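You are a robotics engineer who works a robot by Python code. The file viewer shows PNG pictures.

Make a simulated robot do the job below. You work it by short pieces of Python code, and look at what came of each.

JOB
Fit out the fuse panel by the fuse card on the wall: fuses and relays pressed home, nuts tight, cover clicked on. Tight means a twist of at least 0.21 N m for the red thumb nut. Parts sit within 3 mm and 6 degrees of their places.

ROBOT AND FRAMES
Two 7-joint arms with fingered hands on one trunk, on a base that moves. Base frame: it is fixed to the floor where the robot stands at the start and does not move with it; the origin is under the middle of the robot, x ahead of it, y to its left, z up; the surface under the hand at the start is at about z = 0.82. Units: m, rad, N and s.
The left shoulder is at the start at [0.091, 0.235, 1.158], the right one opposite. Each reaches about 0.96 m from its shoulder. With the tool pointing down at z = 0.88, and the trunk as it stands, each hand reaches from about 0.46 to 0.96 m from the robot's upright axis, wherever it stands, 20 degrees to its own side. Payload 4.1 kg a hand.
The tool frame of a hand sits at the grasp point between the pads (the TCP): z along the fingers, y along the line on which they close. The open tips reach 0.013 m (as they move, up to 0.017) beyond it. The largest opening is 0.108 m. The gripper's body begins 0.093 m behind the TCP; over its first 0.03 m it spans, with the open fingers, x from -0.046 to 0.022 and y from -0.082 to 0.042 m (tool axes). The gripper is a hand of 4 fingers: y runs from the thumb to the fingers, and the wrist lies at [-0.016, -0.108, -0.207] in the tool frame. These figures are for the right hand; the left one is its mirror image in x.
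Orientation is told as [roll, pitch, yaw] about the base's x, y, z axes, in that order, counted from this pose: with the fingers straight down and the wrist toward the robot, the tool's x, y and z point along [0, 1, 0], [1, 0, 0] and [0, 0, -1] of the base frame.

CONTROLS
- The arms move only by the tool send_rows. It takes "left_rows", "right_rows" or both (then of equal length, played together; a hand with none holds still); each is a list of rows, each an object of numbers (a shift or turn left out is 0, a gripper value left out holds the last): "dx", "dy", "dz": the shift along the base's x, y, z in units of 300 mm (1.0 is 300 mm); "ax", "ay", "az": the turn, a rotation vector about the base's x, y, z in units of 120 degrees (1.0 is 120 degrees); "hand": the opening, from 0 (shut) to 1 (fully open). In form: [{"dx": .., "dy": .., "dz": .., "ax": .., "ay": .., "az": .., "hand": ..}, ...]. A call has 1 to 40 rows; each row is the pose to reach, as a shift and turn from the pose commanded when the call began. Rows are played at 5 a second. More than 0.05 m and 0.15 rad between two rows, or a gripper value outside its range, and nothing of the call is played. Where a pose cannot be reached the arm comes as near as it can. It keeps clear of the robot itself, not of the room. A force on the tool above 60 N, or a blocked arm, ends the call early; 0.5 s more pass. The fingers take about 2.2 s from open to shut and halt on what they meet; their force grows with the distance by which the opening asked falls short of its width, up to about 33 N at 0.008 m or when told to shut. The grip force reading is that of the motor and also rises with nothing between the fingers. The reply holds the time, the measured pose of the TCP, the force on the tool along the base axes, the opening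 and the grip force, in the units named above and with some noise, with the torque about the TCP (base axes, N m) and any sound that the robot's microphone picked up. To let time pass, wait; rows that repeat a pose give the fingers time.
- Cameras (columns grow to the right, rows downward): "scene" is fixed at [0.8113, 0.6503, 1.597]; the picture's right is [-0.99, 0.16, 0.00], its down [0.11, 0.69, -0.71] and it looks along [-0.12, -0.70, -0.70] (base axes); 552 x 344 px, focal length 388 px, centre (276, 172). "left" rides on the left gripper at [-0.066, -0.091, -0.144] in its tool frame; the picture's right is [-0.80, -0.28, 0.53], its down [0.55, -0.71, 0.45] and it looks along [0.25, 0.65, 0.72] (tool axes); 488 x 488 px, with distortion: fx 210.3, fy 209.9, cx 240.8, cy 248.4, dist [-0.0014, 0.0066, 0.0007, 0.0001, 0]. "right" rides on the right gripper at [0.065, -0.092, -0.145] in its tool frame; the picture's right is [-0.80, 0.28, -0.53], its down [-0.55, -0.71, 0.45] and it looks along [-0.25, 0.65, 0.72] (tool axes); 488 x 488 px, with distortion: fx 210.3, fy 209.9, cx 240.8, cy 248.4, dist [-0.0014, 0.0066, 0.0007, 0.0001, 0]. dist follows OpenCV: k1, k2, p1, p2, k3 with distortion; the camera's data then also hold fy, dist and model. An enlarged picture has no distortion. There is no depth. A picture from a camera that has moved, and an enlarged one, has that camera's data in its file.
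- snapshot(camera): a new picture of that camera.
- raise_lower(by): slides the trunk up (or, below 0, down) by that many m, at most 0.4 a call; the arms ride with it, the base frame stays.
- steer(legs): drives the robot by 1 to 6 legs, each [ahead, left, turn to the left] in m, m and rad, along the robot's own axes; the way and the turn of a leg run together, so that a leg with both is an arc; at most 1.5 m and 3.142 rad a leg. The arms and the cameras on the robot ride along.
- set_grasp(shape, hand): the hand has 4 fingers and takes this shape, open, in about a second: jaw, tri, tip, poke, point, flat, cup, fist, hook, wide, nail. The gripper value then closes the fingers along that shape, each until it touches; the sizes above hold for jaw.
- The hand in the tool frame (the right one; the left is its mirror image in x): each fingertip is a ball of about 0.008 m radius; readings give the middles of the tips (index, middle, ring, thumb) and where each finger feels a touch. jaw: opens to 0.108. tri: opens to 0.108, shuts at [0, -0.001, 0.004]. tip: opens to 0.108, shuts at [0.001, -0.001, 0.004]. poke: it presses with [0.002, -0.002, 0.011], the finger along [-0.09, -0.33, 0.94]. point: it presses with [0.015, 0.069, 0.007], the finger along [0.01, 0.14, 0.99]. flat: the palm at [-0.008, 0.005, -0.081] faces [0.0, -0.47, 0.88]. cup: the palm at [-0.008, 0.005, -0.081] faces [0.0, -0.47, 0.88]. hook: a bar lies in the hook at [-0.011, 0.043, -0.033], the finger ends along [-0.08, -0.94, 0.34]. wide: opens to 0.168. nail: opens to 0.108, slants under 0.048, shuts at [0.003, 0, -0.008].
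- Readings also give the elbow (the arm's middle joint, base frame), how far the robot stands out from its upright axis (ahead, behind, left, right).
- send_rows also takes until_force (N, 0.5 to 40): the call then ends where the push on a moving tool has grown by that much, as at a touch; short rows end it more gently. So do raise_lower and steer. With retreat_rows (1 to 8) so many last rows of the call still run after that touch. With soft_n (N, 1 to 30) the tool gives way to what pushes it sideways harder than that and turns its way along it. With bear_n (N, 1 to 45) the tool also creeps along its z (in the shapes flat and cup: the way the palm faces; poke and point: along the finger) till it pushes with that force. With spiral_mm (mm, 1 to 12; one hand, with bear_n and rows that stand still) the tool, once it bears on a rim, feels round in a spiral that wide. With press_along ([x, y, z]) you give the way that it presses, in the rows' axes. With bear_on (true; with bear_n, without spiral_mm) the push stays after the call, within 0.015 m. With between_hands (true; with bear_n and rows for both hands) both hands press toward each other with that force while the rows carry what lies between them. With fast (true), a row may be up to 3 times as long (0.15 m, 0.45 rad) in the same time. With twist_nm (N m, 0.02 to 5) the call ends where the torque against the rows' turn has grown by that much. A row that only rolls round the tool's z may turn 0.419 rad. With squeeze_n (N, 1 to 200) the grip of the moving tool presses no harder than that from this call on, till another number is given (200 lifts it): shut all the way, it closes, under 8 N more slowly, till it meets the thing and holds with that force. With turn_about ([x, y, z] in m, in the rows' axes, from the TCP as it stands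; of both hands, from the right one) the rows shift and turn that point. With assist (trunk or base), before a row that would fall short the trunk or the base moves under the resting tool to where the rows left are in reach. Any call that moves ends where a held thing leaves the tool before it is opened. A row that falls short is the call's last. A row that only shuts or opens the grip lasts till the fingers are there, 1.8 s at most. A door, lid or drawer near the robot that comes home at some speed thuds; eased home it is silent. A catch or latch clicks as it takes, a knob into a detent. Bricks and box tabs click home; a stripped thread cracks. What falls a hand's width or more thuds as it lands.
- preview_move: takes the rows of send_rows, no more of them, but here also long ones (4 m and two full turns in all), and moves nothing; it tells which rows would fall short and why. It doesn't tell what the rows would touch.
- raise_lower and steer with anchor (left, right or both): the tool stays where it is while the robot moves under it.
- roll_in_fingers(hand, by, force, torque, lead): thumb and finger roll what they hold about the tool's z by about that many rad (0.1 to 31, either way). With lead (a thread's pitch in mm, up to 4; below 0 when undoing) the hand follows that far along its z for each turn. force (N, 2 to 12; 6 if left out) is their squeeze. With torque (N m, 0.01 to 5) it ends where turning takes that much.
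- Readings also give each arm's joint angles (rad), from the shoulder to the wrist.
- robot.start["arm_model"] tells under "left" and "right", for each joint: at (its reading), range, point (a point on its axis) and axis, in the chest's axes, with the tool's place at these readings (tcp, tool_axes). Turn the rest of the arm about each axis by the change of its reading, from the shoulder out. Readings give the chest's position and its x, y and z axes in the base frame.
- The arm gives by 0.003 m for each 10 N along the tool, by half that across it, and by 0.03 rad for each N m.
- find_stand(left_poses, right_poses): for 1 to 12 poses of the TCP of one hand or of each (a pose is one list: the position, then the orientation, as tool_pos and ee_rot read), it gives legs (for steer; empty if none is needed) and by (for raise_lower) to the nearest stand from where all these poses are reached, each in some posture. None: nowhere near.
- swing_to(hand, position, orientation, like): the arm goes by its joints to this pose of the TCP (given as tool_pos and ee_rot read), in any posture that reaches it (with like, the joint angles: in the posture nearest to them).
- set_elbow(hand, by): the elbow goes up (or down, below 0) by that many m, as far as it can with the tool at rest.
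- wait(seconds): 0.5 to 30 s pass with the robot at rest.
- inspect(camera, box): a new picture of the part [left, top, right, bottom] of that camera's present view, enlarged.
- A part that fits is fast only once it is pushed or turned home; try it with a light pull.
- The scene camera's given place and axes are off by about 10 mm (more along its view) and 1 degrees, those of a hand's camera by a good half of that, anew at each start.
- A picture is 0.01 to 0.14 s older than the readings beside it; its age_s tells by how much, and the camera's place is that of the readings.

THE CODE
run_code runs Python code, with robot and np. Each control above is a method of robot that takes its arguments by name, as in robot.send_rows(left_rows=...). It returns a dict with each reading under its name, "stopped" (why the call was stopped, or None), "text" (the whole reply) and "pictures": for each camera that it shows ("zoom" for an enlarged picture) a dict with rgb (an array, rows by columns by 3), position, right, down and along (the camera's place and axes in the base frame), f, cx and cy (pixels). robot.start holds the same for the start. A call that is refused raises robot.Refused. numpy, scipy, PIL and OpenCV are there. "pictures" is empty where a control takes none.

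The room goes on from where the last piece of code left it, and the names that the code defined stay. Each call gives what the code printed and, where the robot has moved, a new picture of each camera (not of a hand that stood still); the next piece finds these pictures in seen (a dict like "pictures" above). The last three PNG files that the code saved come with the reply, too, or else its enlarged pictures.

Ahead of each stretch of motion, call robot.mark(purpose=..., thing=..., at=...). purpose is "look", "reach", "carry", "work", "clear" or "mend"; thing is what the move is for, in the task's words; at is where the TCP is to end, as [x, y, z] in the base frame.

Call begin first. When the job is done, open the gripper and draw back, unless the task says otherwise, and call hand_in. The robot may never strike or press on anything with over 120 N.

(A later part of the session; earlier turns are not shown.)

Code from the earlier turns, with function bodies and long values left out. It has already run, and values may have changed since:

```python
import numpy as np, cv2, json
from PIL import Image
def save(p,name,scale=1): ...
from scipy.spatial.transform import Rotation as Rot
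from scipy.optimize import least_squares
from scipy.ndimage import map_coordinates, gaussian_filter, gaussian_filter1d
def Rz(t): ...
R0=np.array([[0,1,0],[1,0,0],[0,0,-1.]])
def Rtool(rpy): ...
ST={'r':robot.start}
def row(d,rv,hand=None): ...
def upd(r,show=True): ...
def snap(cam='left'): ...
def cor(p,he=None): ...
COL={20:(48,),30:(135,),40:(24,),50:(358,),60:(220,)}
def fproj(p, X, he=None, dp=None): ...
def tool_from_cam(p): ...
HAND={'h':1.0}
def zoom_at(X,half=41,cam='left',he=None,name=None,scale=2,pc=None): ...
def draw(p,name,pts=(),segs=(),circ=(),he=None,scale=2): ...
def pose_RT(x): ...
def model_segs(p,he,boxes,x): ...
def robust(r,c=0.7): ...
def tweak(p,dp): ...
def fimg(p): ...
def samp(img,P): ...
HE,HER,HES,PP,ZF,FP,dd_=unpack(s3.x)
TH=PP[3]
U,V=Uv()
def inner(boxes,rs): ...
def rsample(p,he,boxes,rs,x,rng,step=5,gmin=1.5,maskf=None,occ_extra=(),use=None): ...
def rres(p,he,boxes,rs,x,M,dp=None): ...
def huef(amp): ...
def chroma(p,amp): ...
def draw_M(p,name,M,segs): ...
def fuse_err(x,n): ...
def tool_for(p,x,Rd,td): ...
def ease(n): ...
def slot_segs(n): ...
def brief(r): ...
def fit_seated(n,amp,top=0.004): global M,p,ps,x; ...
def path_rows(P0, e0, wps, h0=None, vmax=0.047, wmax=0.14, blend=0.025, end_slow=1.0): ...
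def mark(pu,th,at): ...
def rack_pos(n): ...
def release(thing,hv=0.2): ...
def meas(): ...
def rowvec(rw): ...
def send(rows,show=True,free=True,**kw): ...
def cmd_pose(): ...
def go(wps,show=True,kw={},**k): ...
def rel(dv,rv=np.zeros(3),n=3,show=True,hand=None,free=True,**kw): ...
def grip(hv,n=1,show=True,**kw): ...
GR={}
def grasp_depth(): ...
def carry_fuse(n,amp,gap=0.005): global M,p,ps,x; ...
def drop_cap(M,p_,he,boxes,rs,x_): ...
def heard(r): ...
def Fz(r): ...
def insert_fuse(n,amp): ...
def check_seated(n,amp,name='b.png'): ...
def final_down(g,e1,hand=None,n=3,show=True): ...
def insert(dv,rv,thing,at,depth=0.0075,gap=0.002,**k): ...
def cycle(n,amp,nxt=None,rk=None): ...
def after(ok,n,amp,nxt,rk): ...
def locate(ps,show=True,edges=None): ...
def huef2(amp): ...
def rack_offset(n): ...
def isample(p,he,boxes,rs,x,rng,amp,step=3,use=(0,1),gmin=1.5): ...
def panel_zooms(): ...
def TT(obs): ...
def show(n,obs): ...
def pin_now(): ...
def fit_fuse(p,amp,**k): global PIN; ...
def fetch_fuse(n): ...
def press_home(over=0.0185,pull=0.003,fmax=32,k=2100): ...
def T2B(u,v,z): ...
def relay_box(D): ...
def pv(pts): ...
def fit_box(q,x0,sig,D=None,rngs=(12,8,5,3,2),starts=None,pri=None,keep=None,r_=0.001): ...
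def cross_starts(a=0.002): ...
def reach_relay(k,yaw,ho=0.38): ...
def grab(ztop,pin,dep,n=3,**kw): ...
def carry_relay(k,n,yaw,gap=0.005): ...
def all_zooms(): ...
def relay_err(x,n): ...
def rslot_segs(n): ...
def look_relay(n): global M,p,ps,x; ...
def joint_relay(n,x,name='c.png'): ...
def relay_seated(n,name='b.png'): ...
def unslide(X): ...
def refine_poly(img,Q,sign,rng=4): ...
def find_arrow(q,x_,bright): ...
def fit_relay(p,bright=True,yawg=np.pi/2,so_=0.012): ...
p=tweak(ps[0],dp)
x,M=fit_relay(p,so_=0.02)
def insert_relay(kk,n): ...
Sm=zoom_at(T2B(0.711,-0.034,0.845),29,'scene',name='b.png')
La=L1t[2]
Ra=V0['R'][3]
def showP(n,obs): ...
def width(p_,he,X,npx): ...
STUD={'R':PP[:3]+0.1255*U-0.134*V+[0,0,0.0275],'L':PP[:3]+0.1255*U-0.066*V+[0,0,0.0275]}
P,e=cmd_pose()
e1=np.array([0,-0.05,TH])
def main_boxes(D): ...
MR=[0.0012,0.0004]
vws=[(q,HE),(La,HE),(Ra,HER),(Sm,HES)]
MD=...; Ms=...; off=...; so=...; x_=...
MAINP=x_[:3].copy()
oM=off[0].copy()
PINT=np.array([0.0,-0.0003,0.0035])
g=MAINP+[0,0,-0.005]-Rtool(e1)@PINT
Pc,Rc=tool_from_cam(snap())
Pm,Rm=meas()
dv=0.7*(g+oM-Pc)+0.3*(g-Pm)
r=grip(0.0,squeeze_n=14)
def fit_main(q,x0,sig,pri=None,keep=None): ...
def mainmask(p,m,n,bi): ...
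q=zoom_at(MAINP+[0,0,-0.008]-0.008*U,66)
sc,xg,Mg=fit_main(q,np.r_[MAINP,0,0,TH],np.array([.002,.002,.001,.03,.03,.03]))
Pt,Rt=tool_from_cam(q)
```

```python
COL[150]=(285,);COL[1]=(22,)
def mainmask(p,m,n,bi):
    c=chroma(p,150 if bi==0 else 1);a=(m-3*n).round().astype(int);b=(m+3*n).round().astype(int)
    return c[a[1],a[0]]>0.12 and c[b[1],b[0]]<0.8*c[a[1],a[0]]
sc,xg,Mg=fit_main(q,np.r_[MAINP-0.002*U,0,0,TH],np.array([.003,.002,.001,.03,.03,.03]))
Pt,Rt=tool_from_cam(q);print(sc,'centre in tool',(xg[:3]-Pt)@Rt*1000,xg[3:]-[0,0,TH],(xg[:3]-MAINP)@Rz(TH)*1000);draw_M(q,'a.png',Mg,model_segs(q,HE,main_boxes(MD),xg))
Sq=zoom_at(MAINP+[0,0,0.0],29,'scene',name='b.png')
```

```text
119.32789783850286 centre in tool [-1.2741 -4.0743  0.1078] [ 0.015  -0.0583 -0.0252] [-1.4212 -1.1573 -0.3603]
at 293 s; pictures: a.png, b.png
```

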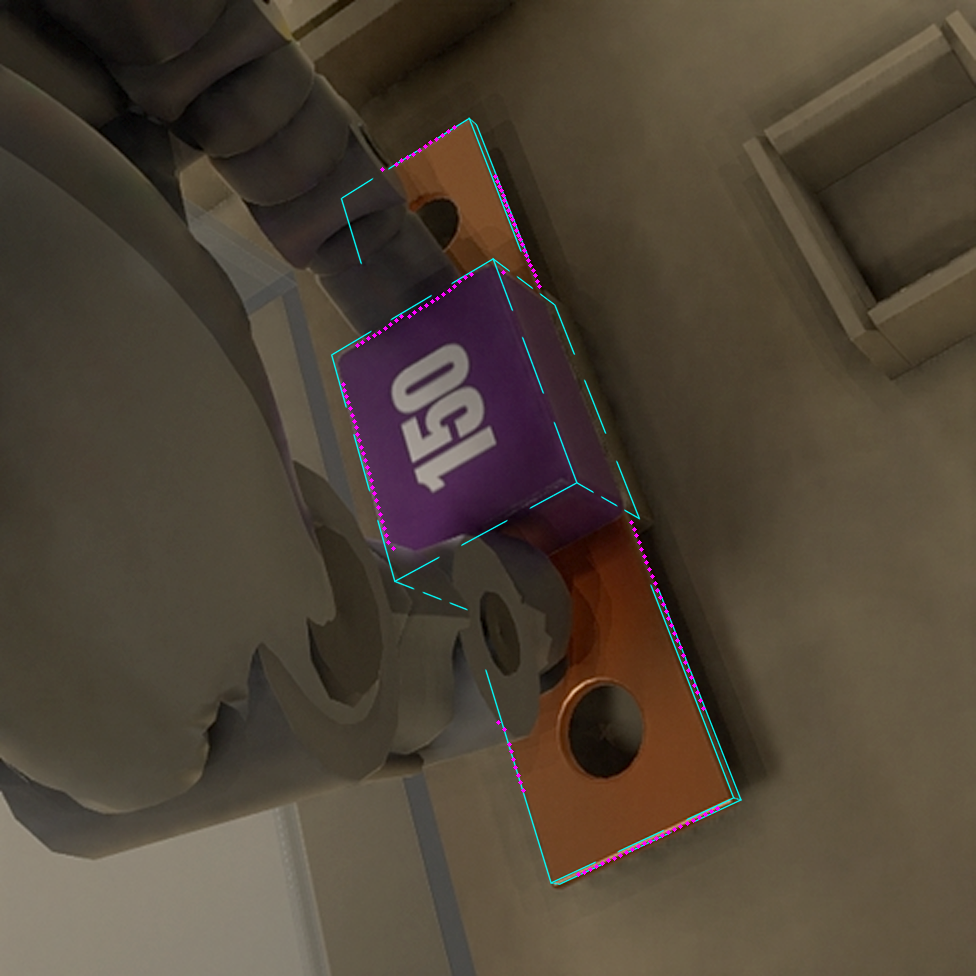

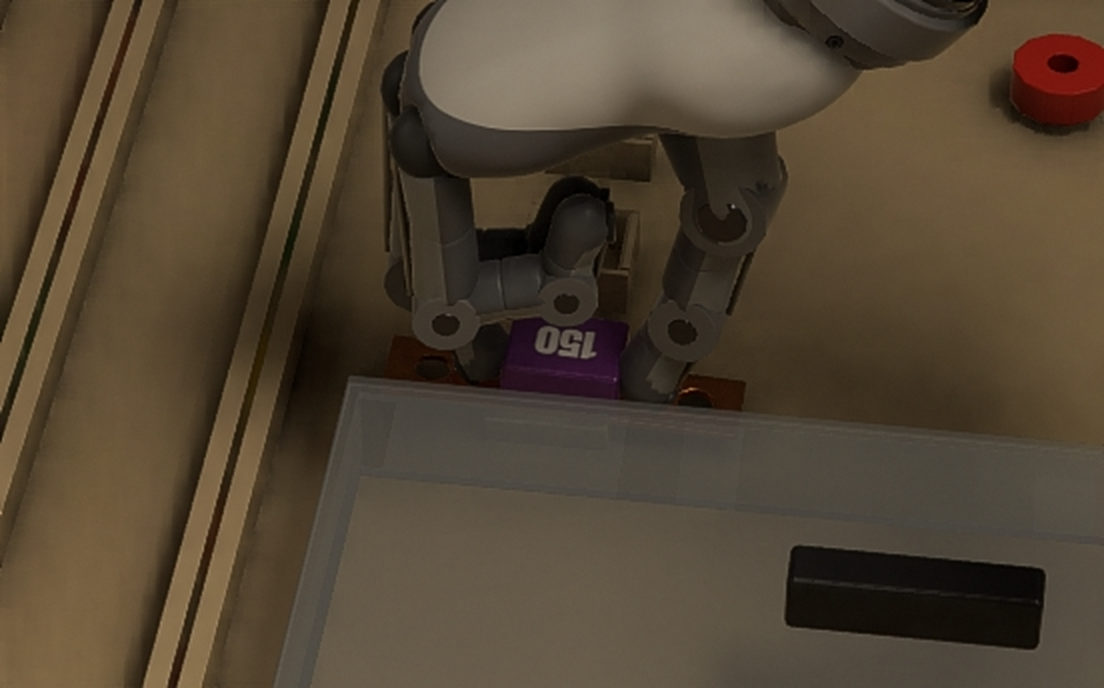

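```python
R_,t_=pose_RT(xg);IH=(Rt.T@R_,Rt.T@(t_-Pt))
MID=(STUD['L']+STUD['R'])/2
def tool_target(IH,Rd,td):
    Rtl=Rd@IH[0].T;return td-Rtl@IH[1],Rot.from_matrix(Rtl@R0.T).as_euler('xyz')
g,e1=tool_target(IH,Rz(TH-np.pi/2),MID+[0,0,0.0161+0.007]);print(g,e1)
P,e=cmd_pose();mark('carry','150 A main fuse onto the studs',g-[0,0,0.012]);dirn=(g-P)*[1,1,0];dirn/=np.linalg.norm(dirn)
go([(P+[0,0,0.045],e,None),(np.array([P[0],P[1],0.925])+0.05*dirn,e+(e1-e)*0.2,None),(np.array([g[0],g[1],0.925]),e1,None),(g,e1,None)],blend=0.02,vmax=0.04,wmax=0.12)
print(ST['r']['left_fingertips'],ST['r']['left_touch'])
def look_main():
    global p,x,M
    ps=all_zooms();dp=locate(ps);pc=snap();Pt,Rt=tool_from_cam(pc);p=tweak(zoom_at(Pt+Rt@[0,-0.010,0.012],66,pc=pc),dp)
    Pt,Rt=tool_from_cam(p);Rn=Rt@IH[0];yaw=np.arctan2(Rn[1,0],Rn[0,0]);x0=np.r_[Pt+Rt@IH[1],Rot.from_matrix(Rz(-yaw)@Rn).as_rotvec()[:2],yaw]
    sc,x,M=fit_main(p,x0,np.array([.0015,.0015,.0007,.05,.04,.04]));R,t=pose_RT(x)
    print('score',sc,'shift in hand',(x[:3]-x0[:3])@Rt*1000,x[3:]-x0[3:])
    for k,sg in(('L',-1),('R',1)):print(' hole',k,'bottom vs stud top mm',(t+R@[sg*0.034,0,-0.0161]-STUD[k])@Rz(TH)*1000)
    print(' rot',Rot.from_matrix(R@Rz(TH-np.pi/2).T).as_rotvec()@Rz(TH))
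    cs=[(STUD[k]+0.003*(np.cos(a)*U+np.sin(a)*V),STUD[k]+0.003*(np.cos(a+.4)*U+np.sin(a+.4)*V)) for k in 'LR' for a in np.arange(0,6.3,.8)]
    draw_M(p,'a.png',M,model_segs(p,HE,main_boxes(MD),x)+cs)
look_main()
```

```text
[0.7044 0.0489 0.9028] [-0.0135  0.0083 -1.8183]
t 298.2 stop: None | pos [0.7041 0.0512 0.9041] rot [-0.015  0.008 -1.818] F [0.0, -0.2, -0.2] M [-0.03, -0.01, 0.03] w 0.0244 g 13.5
  rows 19 err mm [-0.85  2.02  0.96] rot [0.0007 0.0005 0.0002]
[[0.0002, 0.0155, 0.0047], [0.0088, -0.0014, -0.0636], [0.0277, -0.0052, -0.0719], [0.0021, -0.025, 0.0032]] [[0.0003, 0.01, 0.0041], None, None, [0.0013, -0.0187, 0.0037]]
  locate: n [0, 0, 49, 59, 20, 0] med res 0.15 dp [-0.58  0.16  0.94 -1.28  0.39  1.42]
score 96.30331780307921 shift in hand [ 0.1722 -0.598   0.2061] [ 0.0028  0.0042 -0.0065]
 hole L bottom vs stud top mm [-0.8686  2.4789  8.6086]
 hole R bottom vs stud top mm [-1.2054  2.4803  8.3229]
 rot [ 0.0042 -0.003  -0.005 ]
at 298 s; pictures: scene, left, a.png
```

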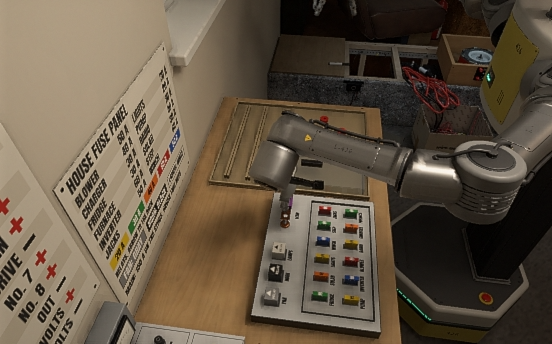

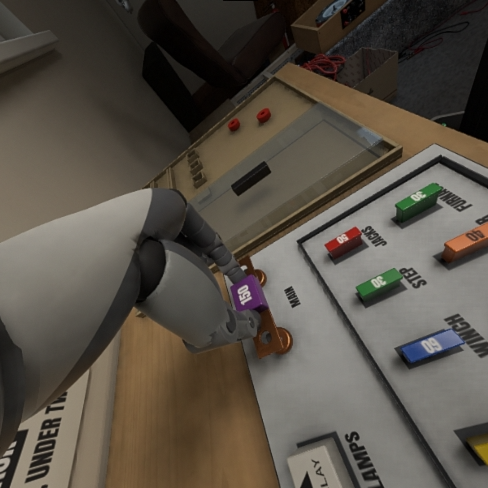

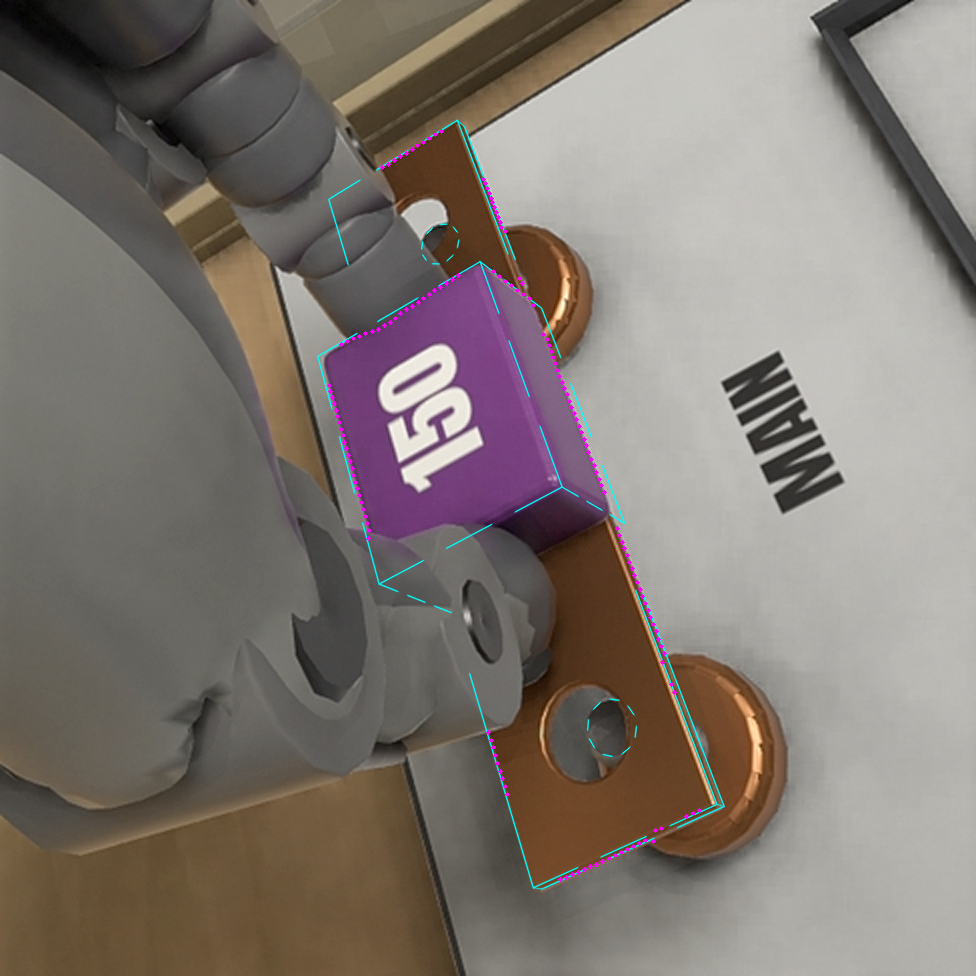

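```python
dv,rv=tool_for(p,x,Rz(TH-np.pi/2),MID+[0,0,0.0161+0.0025]);print(dv,rv)
rows=[row(dv*0.6,rv*0.6),row(dv,rv)]+[row(dv+[0,0,-0.0022*k],rv) for k in range(1,11)]
r=send(rows,free=False,until_force=3);print(r['left_fingertips'],r.get('left_touch'))
look_main();Sq=zoom_at(MID,29,'scene',name='b.png')
```

```text
[ 0.0004 -0.0026 -0.0059] [-0.0032  0.004   0.005 ]
t 301.2 stop: stopped in row 12 (left hand): the force on the tool changed by as much as was asked; the commanded pose now lies on the row's line, as far along as the tool got | pos [0.7057 0.0474 0.8778] rot [-0.013  0.006 -1.817] F [0.2, 1.5, -0.1] M [-0.03, 0.03, 0.01] w 0.0252 g 14.0
[[-0.0011, 0.0141, 0.0037], [0.0088, -0.0014, -0.0636], [0.0277, -0.0052, -0.0719], [0.0021, -0.025, 0.0032]] [[-0.001, 0.0115, 0.0034], None, None, [0.0017, -0.021, 0.0026]]
  locate: n [0, 0, 42, 50, 16, 0] med res 0.19 dp [-0.57  0.89  0.69 -0.78  0.51  1.27]
score 88.18321200428957 shift in hand [-0.1392 -1.6171  0.097 ] [ 0.0513 -0.0069  0.0095]
 hole L bottom vs stud top mm [  1.4903   0.7279 -16.8852]
 hole R bottom vs stud top mm [  2.2596   0.736  -16.1719]
 rot [-0.0102 -0.0502  0.0116]
at 301 s; pictures: scene, left, a.png, b.png
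```

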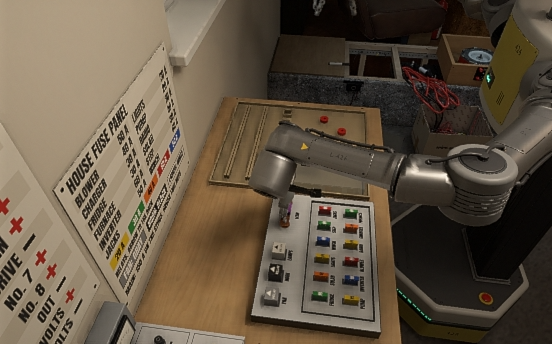

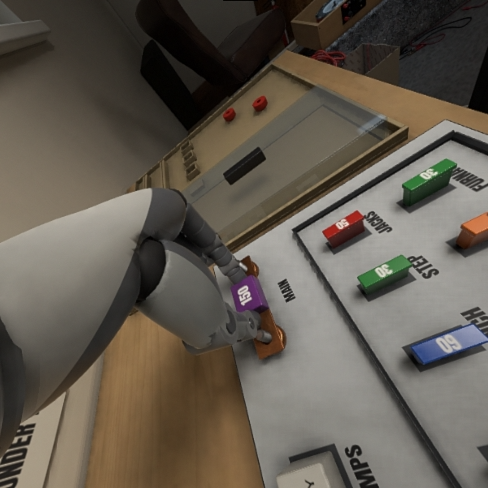

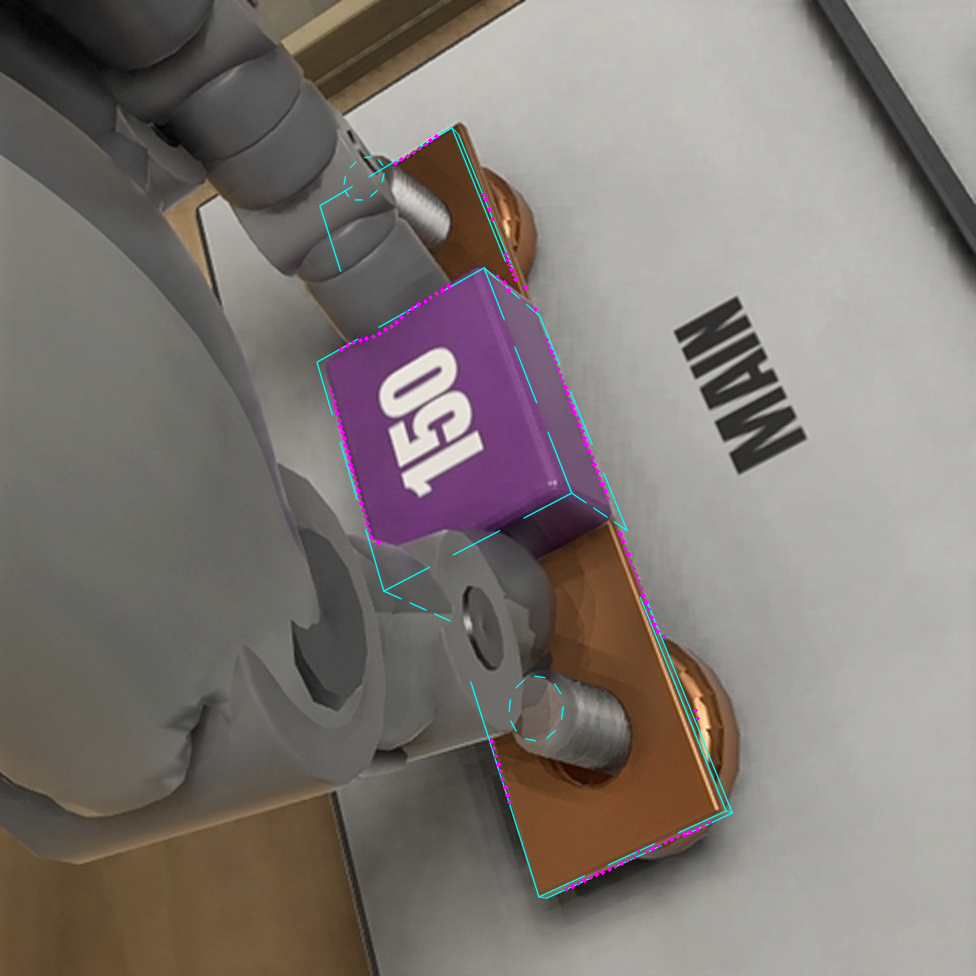

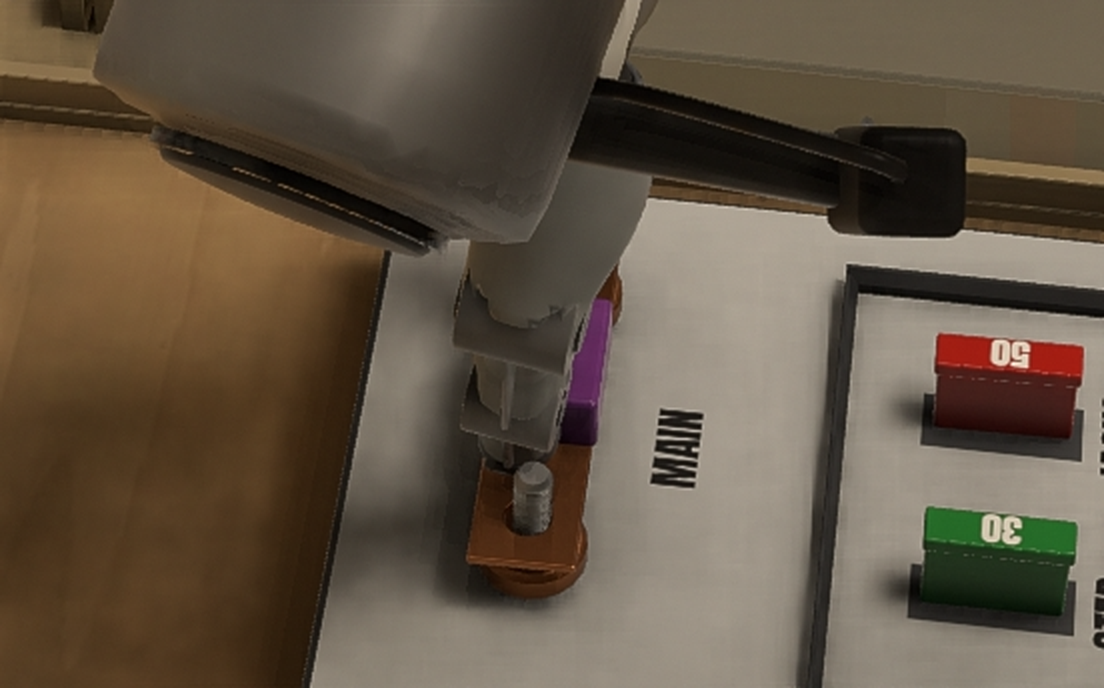

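```python
P,e=cmd_pose();mark('clear','150 A main fuse on the studs',P+[0,0,0.04])
r=grip(0.29);print(r['left_fingertips'],r.get('left_touch'),heard(r))
look_main();Sq=zoom_at(MID,29,'scene',name='b.png')
```

```text
t 302.5 stop: None | pos [0.7067 0.0467 0.8796] rot [-0.013  0.005 -1.819] F [2.5, 1.5, 2.5] M [-0.06, 0.05, -0.03] w 0.0313 g 0.1
[[-0.0008, 0.0153, 0.0027], [0.0088, -0.0014, -0.0636], [0.0277, -0.0052, -0.0719], [0.0022, -0.0264, 0.003]] [[-0.0022, 0.0197, 0.0009], None, None, [0.0007, -0.0294, 0.0011]] []
  locate: n [0, 0, 42, 49, 16, 0] med res 0.19 dp [ 0.09  0.38  0.93 -1.42  0.45  0.42]
score 106.24285308420744 shift in hand [-0.2233 -1.8906 -0.1811] [ 0.0502 -0.0287 -0.0014]
 hole L bottom vs stud top mm [  2.5265  -0.0267 -16.4529]
 hole R bottom vs stud top mm [  2.4387   0.0113 -14.1838]
 rot [-0.0334 -0.049  -0.0005]
at 303 s; pictures: scene, left, a.png, b.png
```

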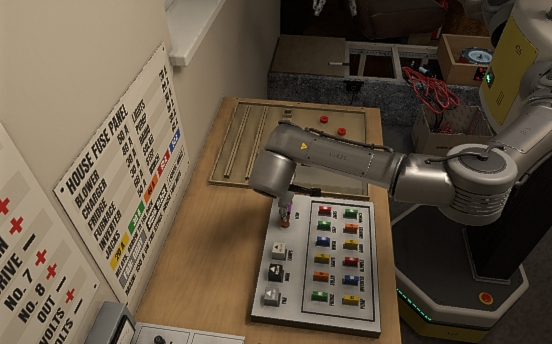

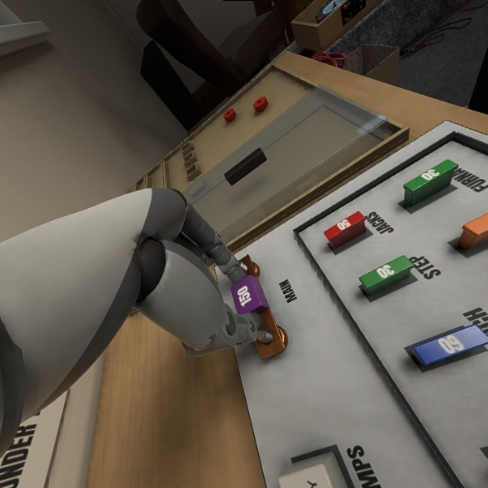

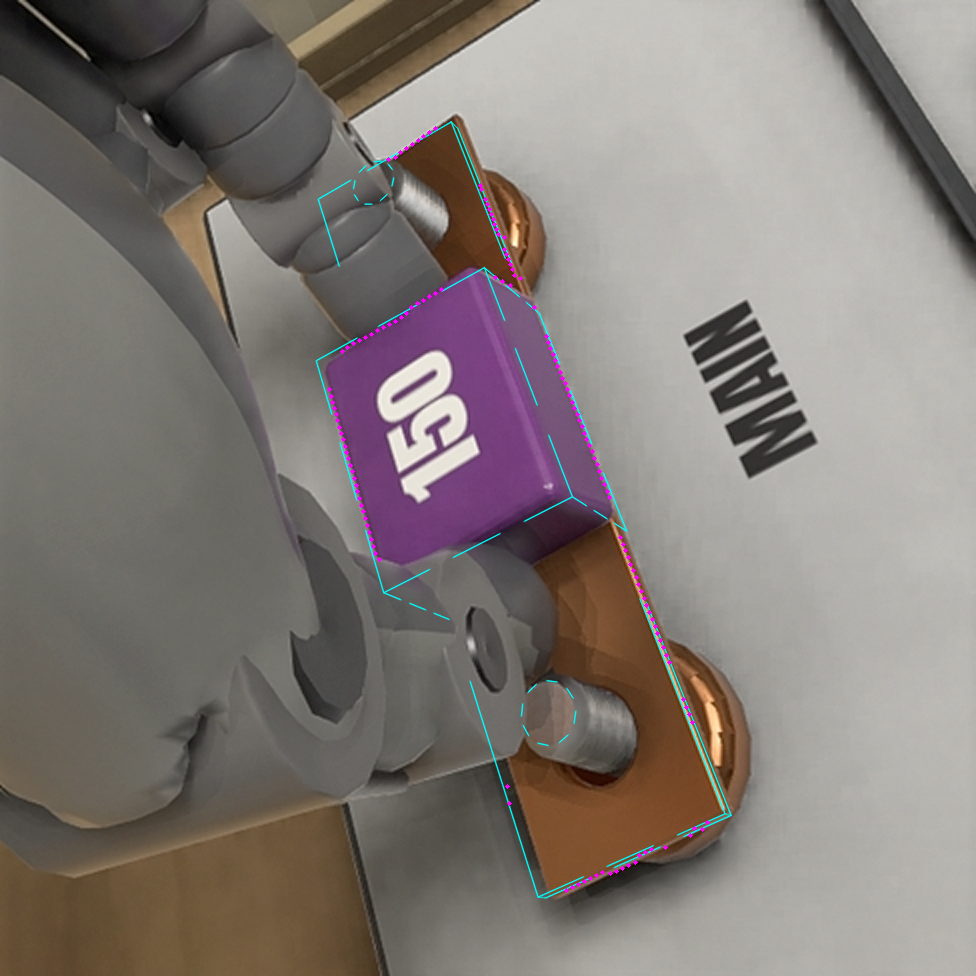

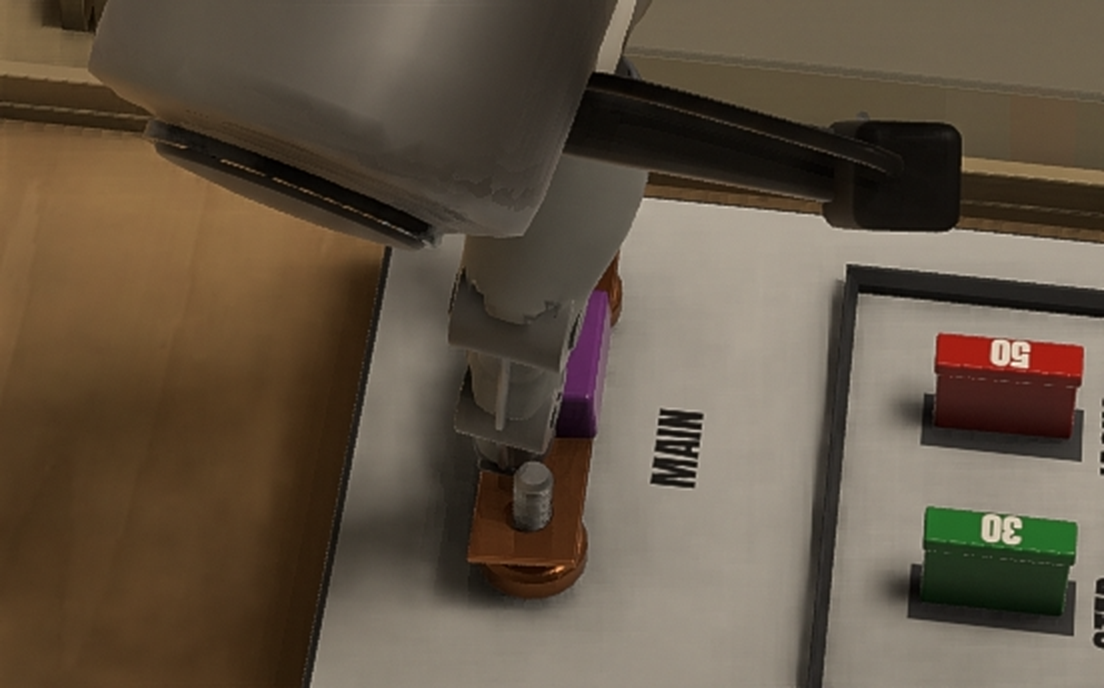

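```python
r=rel([0,0,0.010],n=4,free=False);print(r['left_fingertips'],r.get('left_touch'),heard(r))
ps=all_zooms();dp=locate(ps);q=tweak(zoom_at(MID+[0,0,-0.008]+0.008*V,66),dp)
xs_=np.r_[MID+[0,0,-0.0198+0.0161],0,0,TH-np.pi/2];draw(q,'a.png',segs=model_segs(q,HE,main_boxes(MD),xs_));Sq=zoom_at(MID,29,'scene',name='b.png')
```

```text
t 303.8 stop: None | pos [0.7048 0.0459 0.8896] rot [-0.016  0.008 -1.817] F [-0.4, 1.7, 1.8] M [0.01, 0.01, 0.01] w 0.0343 g 0.1
[[-0.0002, 0.0206, 0.0038], [0.0088, -0.0014, -0.0636], [0.0277, -0.0052, -0.0719], [0.0029, -0.0303, 0.0026]] [[-0.0025, 0.025, 0.0117], None, None, [-0.0012, -0.0363, 0.011]] []
  locate: n [0, 0, 45, 54, 17, 0] med res 0.16 dp [-1.24  0.23 -0.18 -0.91  0.64 -0.72]
at 304 s; pictures: scene, left, a.png, b.png
```

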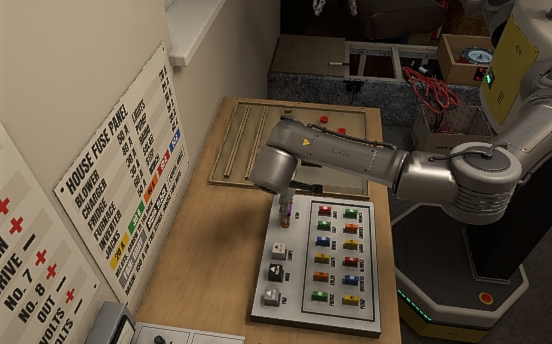

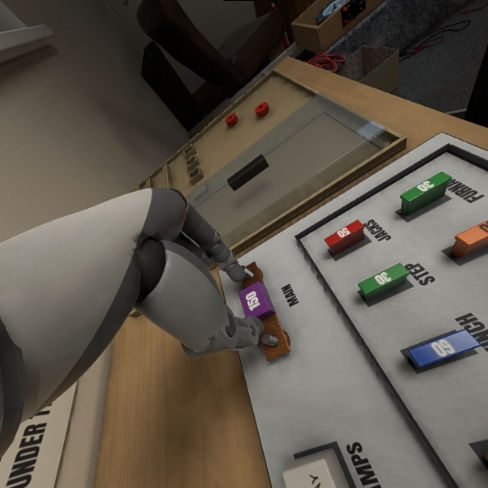

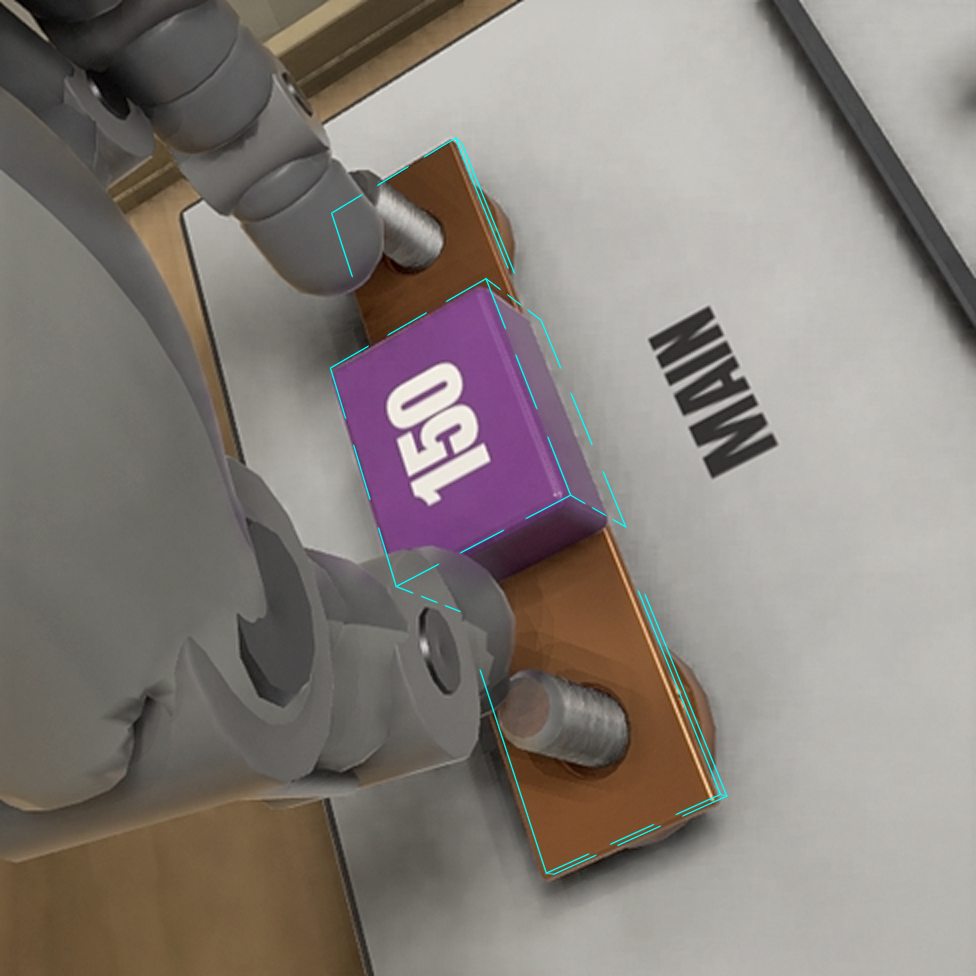

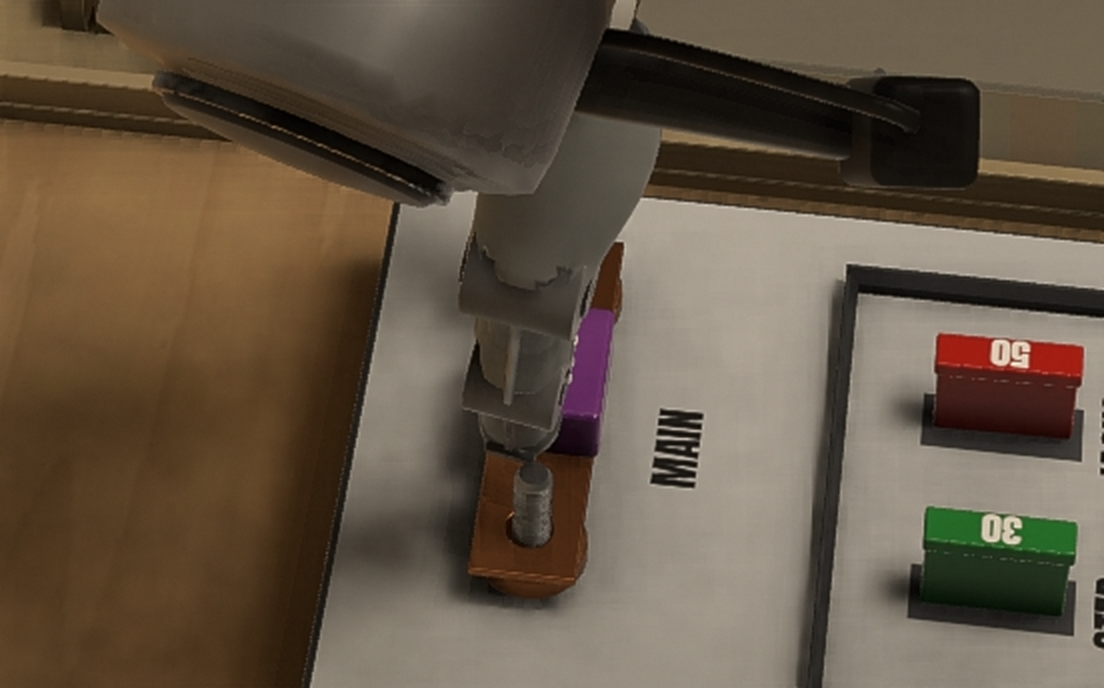

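```python
NUT={'a':T2B(0.5314,-0.1269,0.8412),'b':T2B(0.5893,-0.1822,0.8412)}
ND=np.array([0.0136,0.012,0.00435])
def nut_pts(x,D,ts):
    R,t=pose_RT(x);a=np.arange(12)*np.pi/6
    ring=np.c_[np.cos(a),np.sin(a),0*a]*D[0];return R,t,ring
def nut_model(x,D,o):
    # returns list of (kind,i,t) silhouette samples and a function for their local points
    R,t=pose_RT(x);ol=R.T@(o-t);a=np.arange(13)*np.pi/6;ring=np.c_[np.cos(a),np.sin(a),0*a];mid=(ring[:-1]+ring[1:])/2
    vis=np.array([m@(ol-m*D[0]+[0,0,D[1]/2])>0 for m in mid]);S=[]
    for i in range(12):
        for tt in np.linspace(0.15,0.85,5):
            b=ring[i]+tt*(ring[i+1]-ring[i]);tg=ring[i+1]-ring[i]
            S.append((*b,0,1 if vis[i] else 0,*tg,0))
            if vis[i]:S.append((*b,0,0,*tg,2))
        if vis[i]!=vis[i-1]:
            for tt in np.linspace(0.15,0.85,6):S.append((*ring[i],0,tt,0,0,1,0))
    for aa in np.arange(0,2*np.pi,0.16):S.append((0,0,0,aa,0,-np.sin(aa),np.cos(aa),0,1))
    return np.array(S)
def nut_X(S,x,D):
    R,t=pose_RT(x);L=S[:,:3]*D[0]+np.outer(S[:,4],[0,0,-D[1]]);hm=S[:,8]==1
    L[hm]=np.c_[np.cos(S[hm,3]),np.sin(S[hm,3]),0*S[hm,3]]*D[2];return L@R.T+t
def nut_meas(q,he,x,D,rng,keep=None):
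    o=cor(q,he)['position'];S=nut_model(x,D,o);R,t=pose_RT(x);X=nut_X(S,x,D);Up=fproj(q,X,he);T_=fproj(q,X+1e-4*S[:,5:8]@R.T,he)-Up;T_/=np.linalg.norm(T_,axis=1,keepdims=True)
    N=np.c_[T_[:,1],-T_[:,0]];cc=np.where((S[:,8]==0)[:,None],fproj(q,t+R@[0,0,-D[1]/2],he),fproj(q,t,he));N*=np.sign(((Up-cc)*N).sum(1))[:,None]
    img=fimg(q);ch=chroma(q,50);H,W=ch.shape;ds=np.arange(-rng-2,rng+2.01,0.5);Pp=Up[:,None]+ds[None,:,None]*N[:,None];v=samp(img,Pp)
    c=map_coordinates(ch,[Pp[...,1],Pp[...,0]],order=1,mode='nearest');g=np.linalg.norm(gaussian_filter1d(v,1.4,axis=1,order=1,mode='nearest'),axis=2)*2;gc=-gaussian_filter1d(c,1.4,axis=1,order=1,mode='nearest')
    out=[];ok=keep(X) if keep else np.ones(len(X),bool)
    for i in np.nonzero(ok)[0]:
        if not(rng+4<Up[i,0]<W-rng-5 and rng+4<Up[i,1]<H-rng-5):continue
        if S[i,8]==0:
            k=4+np.argmax((gc[i]*np.exp(-0.5*(ds/rng)**2))[4:-4])
            if c[i,k-4]<0.25 or c[i,k+4]>0.6*c[i,k-4]:continue
            k=k-2+np.argmax(g[i,k-2:k+3]) if g[i,k-2:k+3].max()>3 else k
        else:
            k=4+np.argmax((g[i]*np.exp(-0.5*(ds/rng)**2))[4:-4])
            if g[i,k]<1.0 or c[i,min(k+4,len(ds)-1) if S[i,8]==1 else k-4]<0.25:continue
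        out.append((*S[i],*N[i],*(Up[i]+ds[k]*N[i])))
    return np.array(out).reshape(-1,13)
def nut_res(q,he,x,D,M): return ((fproj(q,nut_X(M,x,D),he)-M[:,11:13])*M[:,9:11]).sum(1)*np.where(M[:,8]==0,1,0.5)
def fit_nut(q,x0,pri,keep=None,he=None,freeD=False):
    he=HE if he is None else he;best=None
    for ph in np.arange(4)*np.pi/24:
      for st in cross_starts(0.0015)[:3 if ph else 5]:
        y=np.r_[x0+st+[0,0,0,0,0,ph],ND]
        for rng in(12,7,4,2):
            M=nut_meas(q,he,y[:6],y[6:],rng,keep)
            y=least_squares(lambda z:np.r_[robust(nut_res(q,he,z[:6],z[6:],M),max(.7,rng/3))*0.6,pri(z[:6]),(z[6:]-ND)/(0.001 if freeD else 1e-5)],y,x_scale=0.001,max_nfev=15).x
        sc=np.exp(-0.5*(nut_res(q,he,y[:6],y[6:],M)/0.7)**2).sum()-0.5*np.sum(pri(y[:6])**2)
        if best is None or sc>best[0]:best=(sc,y[:6],M,y[6:])
    return best
def draw_nut(q,name,x,M,D=None,extra=[],he=None):
    D=ND if D is None else D;R,t=pose_RT(x);a=np.arange(13)*np.pi/6;ring=np.c_[np.cos(a),np.sin(a),0*a];segs=list(extra)
    for L in(ring*D[0],ring*D[0]-[0,0,D[1]],ring*D[2]):X=L@R.T+t;segs+=[(X[i],X[i+1]) for i in range(12)]
    draw(q,name,segs=segs,he=he);im=np.array(Image.open(name))
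    for m in M:cv2.circle(im,(int(m[11]*2+1),int(m[12]*2+1)),2,(255,255,0),-1)
    Image.fromarray(im).save(name)
def reach_nut(k,ho=0.36):
    e1=np.array([0,-0.015,TH]);g=NUT[k]+[0,0,-0.0048]-Rtool(e1)@PINT
    P,e=cmd_pose();mark('reach','red thumb nut',g)
    top=np.array([P[0],P[1],0.925]);dirn=(g-P)*[1,1,0];dirn/=np.linalg.norm(dirn)
    go([(top,e,HAND['h']),(top+0.05*dirn,e+(e1-e)*0.15,ho),(np.array([g[0],g[1],0.905]),e1,ho),(g+[0,0,0.024],e1,ho)],blend=0.022)
    q=zoom_at(NUT[k]+[0,0,-0.006],41);x0=np.r_[NUT[k],0,0,0]
    sc,xf,Mf,D=fit_nut(q,x0,lambda y:(y[:5]-x0[:5])/np.array([.003,.003,.0002,.002,.002]),freeD=True)
    print('  seen offset',(xf[:3]-x0[:3])@Rz(TH)*1000,'flat angle',np.degrees((xf[5]-TH+np.pi/12)%(np.pi/6)),sc,D*1000,ST['r']['left_fingertips']);draw_nut(q,'a.png',xf,Mf,D)
    GR.update(g=g,e1=e1,o=xf[:3]-x0[:3],ph=xf[5],D=D)
reach_nut('a')
```

```text
t 307.8 stop: None | pos [ 0.4756 -0.2675  0.8659] rot [-0.008 -0.013 -0.273] F [-0.6, -0.3, 0.4] M [0.01, 0.0, -0.02] w 0.036 g 0.0
  rows 17 err mm [-1.32 -2.35  1.55] rot [-0.0056  0.0043  0.0001]
  seen offset [ 0.1905  0.5705 -0.0016] flat angle 27.902661200418315 113.09438582343516 [13.8636 10.4291  4.3391] [[-0.0004, 0.0268, 0.0046], [0.0084, -0.0036, -0.0512], [0.0268, -0.0073, -0.0599], [0.0014, -0.0272, 0.0033]]
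at 308 s; pictures: scene, left, a.png
```

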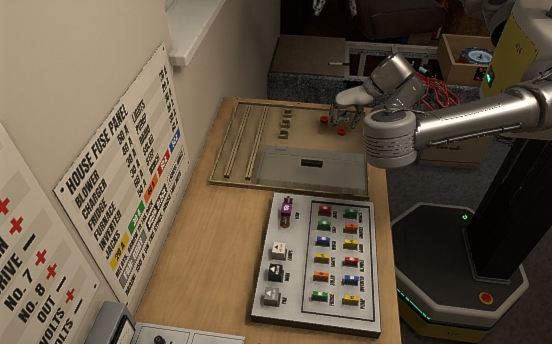

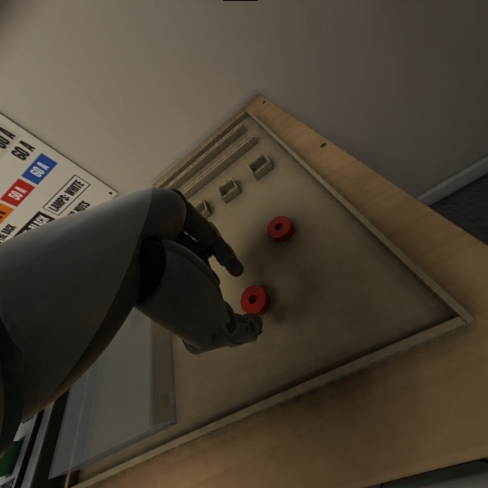

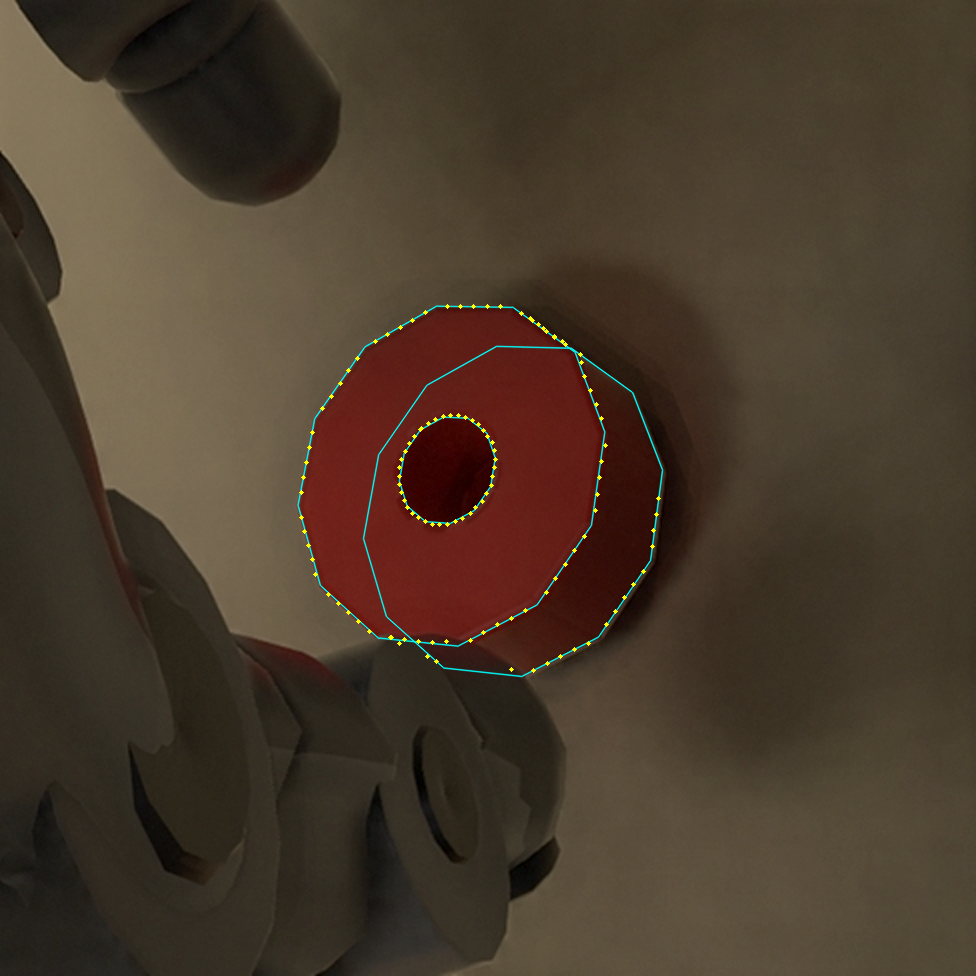

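```python
print(ND,STUD,MID,PP,NUT)
p=snap('left');save(p,'l.png',2)
s=snap('scene');save(s,'s.png',2)
```

```text
[0.0136 0.012  0.0043] {'R': array([0.695 , 0.0204, 0.8796]), 'L': array([0.7134, 0.0859, 0.8796])} [0.7042 0.0532 0.8796] [ 0.6103  0.1833  0.8521 -0.2726  1.0097] {'a': array([ 0.4776, -0.2653,  0.8412]), 'b': array([ 0.5185, -0.3341,  0.8412])}
at 308 s; pictures: l.png, s.png
```

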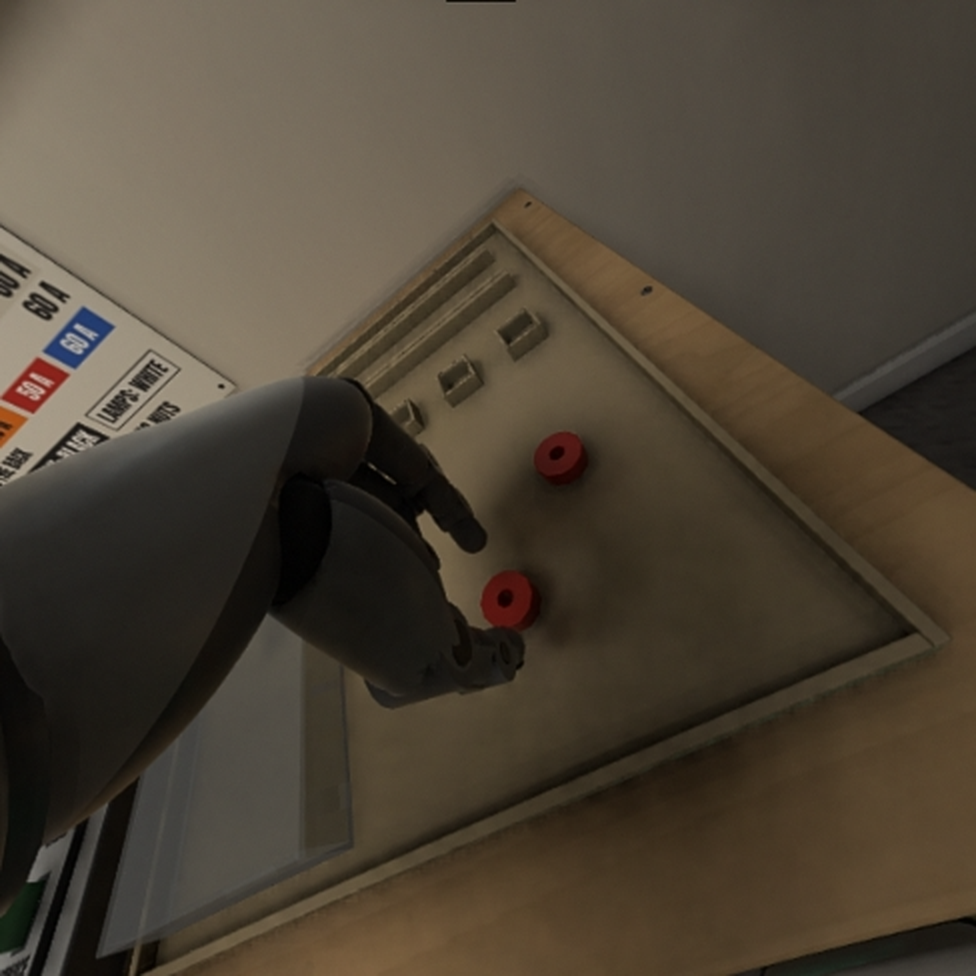

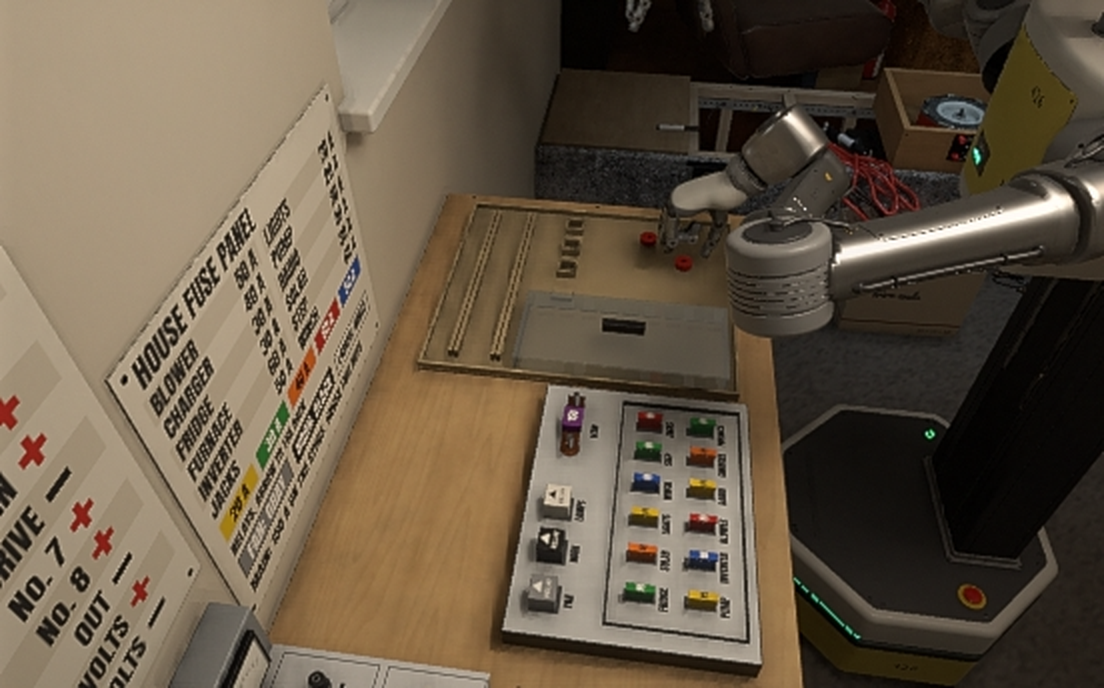

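```python
q=zoom_at(NUT['a']+[0,0,-0.006],41,name='a.png')
q2=zoom_at(MID,30,cam='scene',name='b.png')
q3=zoom_at(NUT['a'],29,cam='scene',name='c.png')
```

```text
at 308 s; pictures: a.png, b.png, c.png
```

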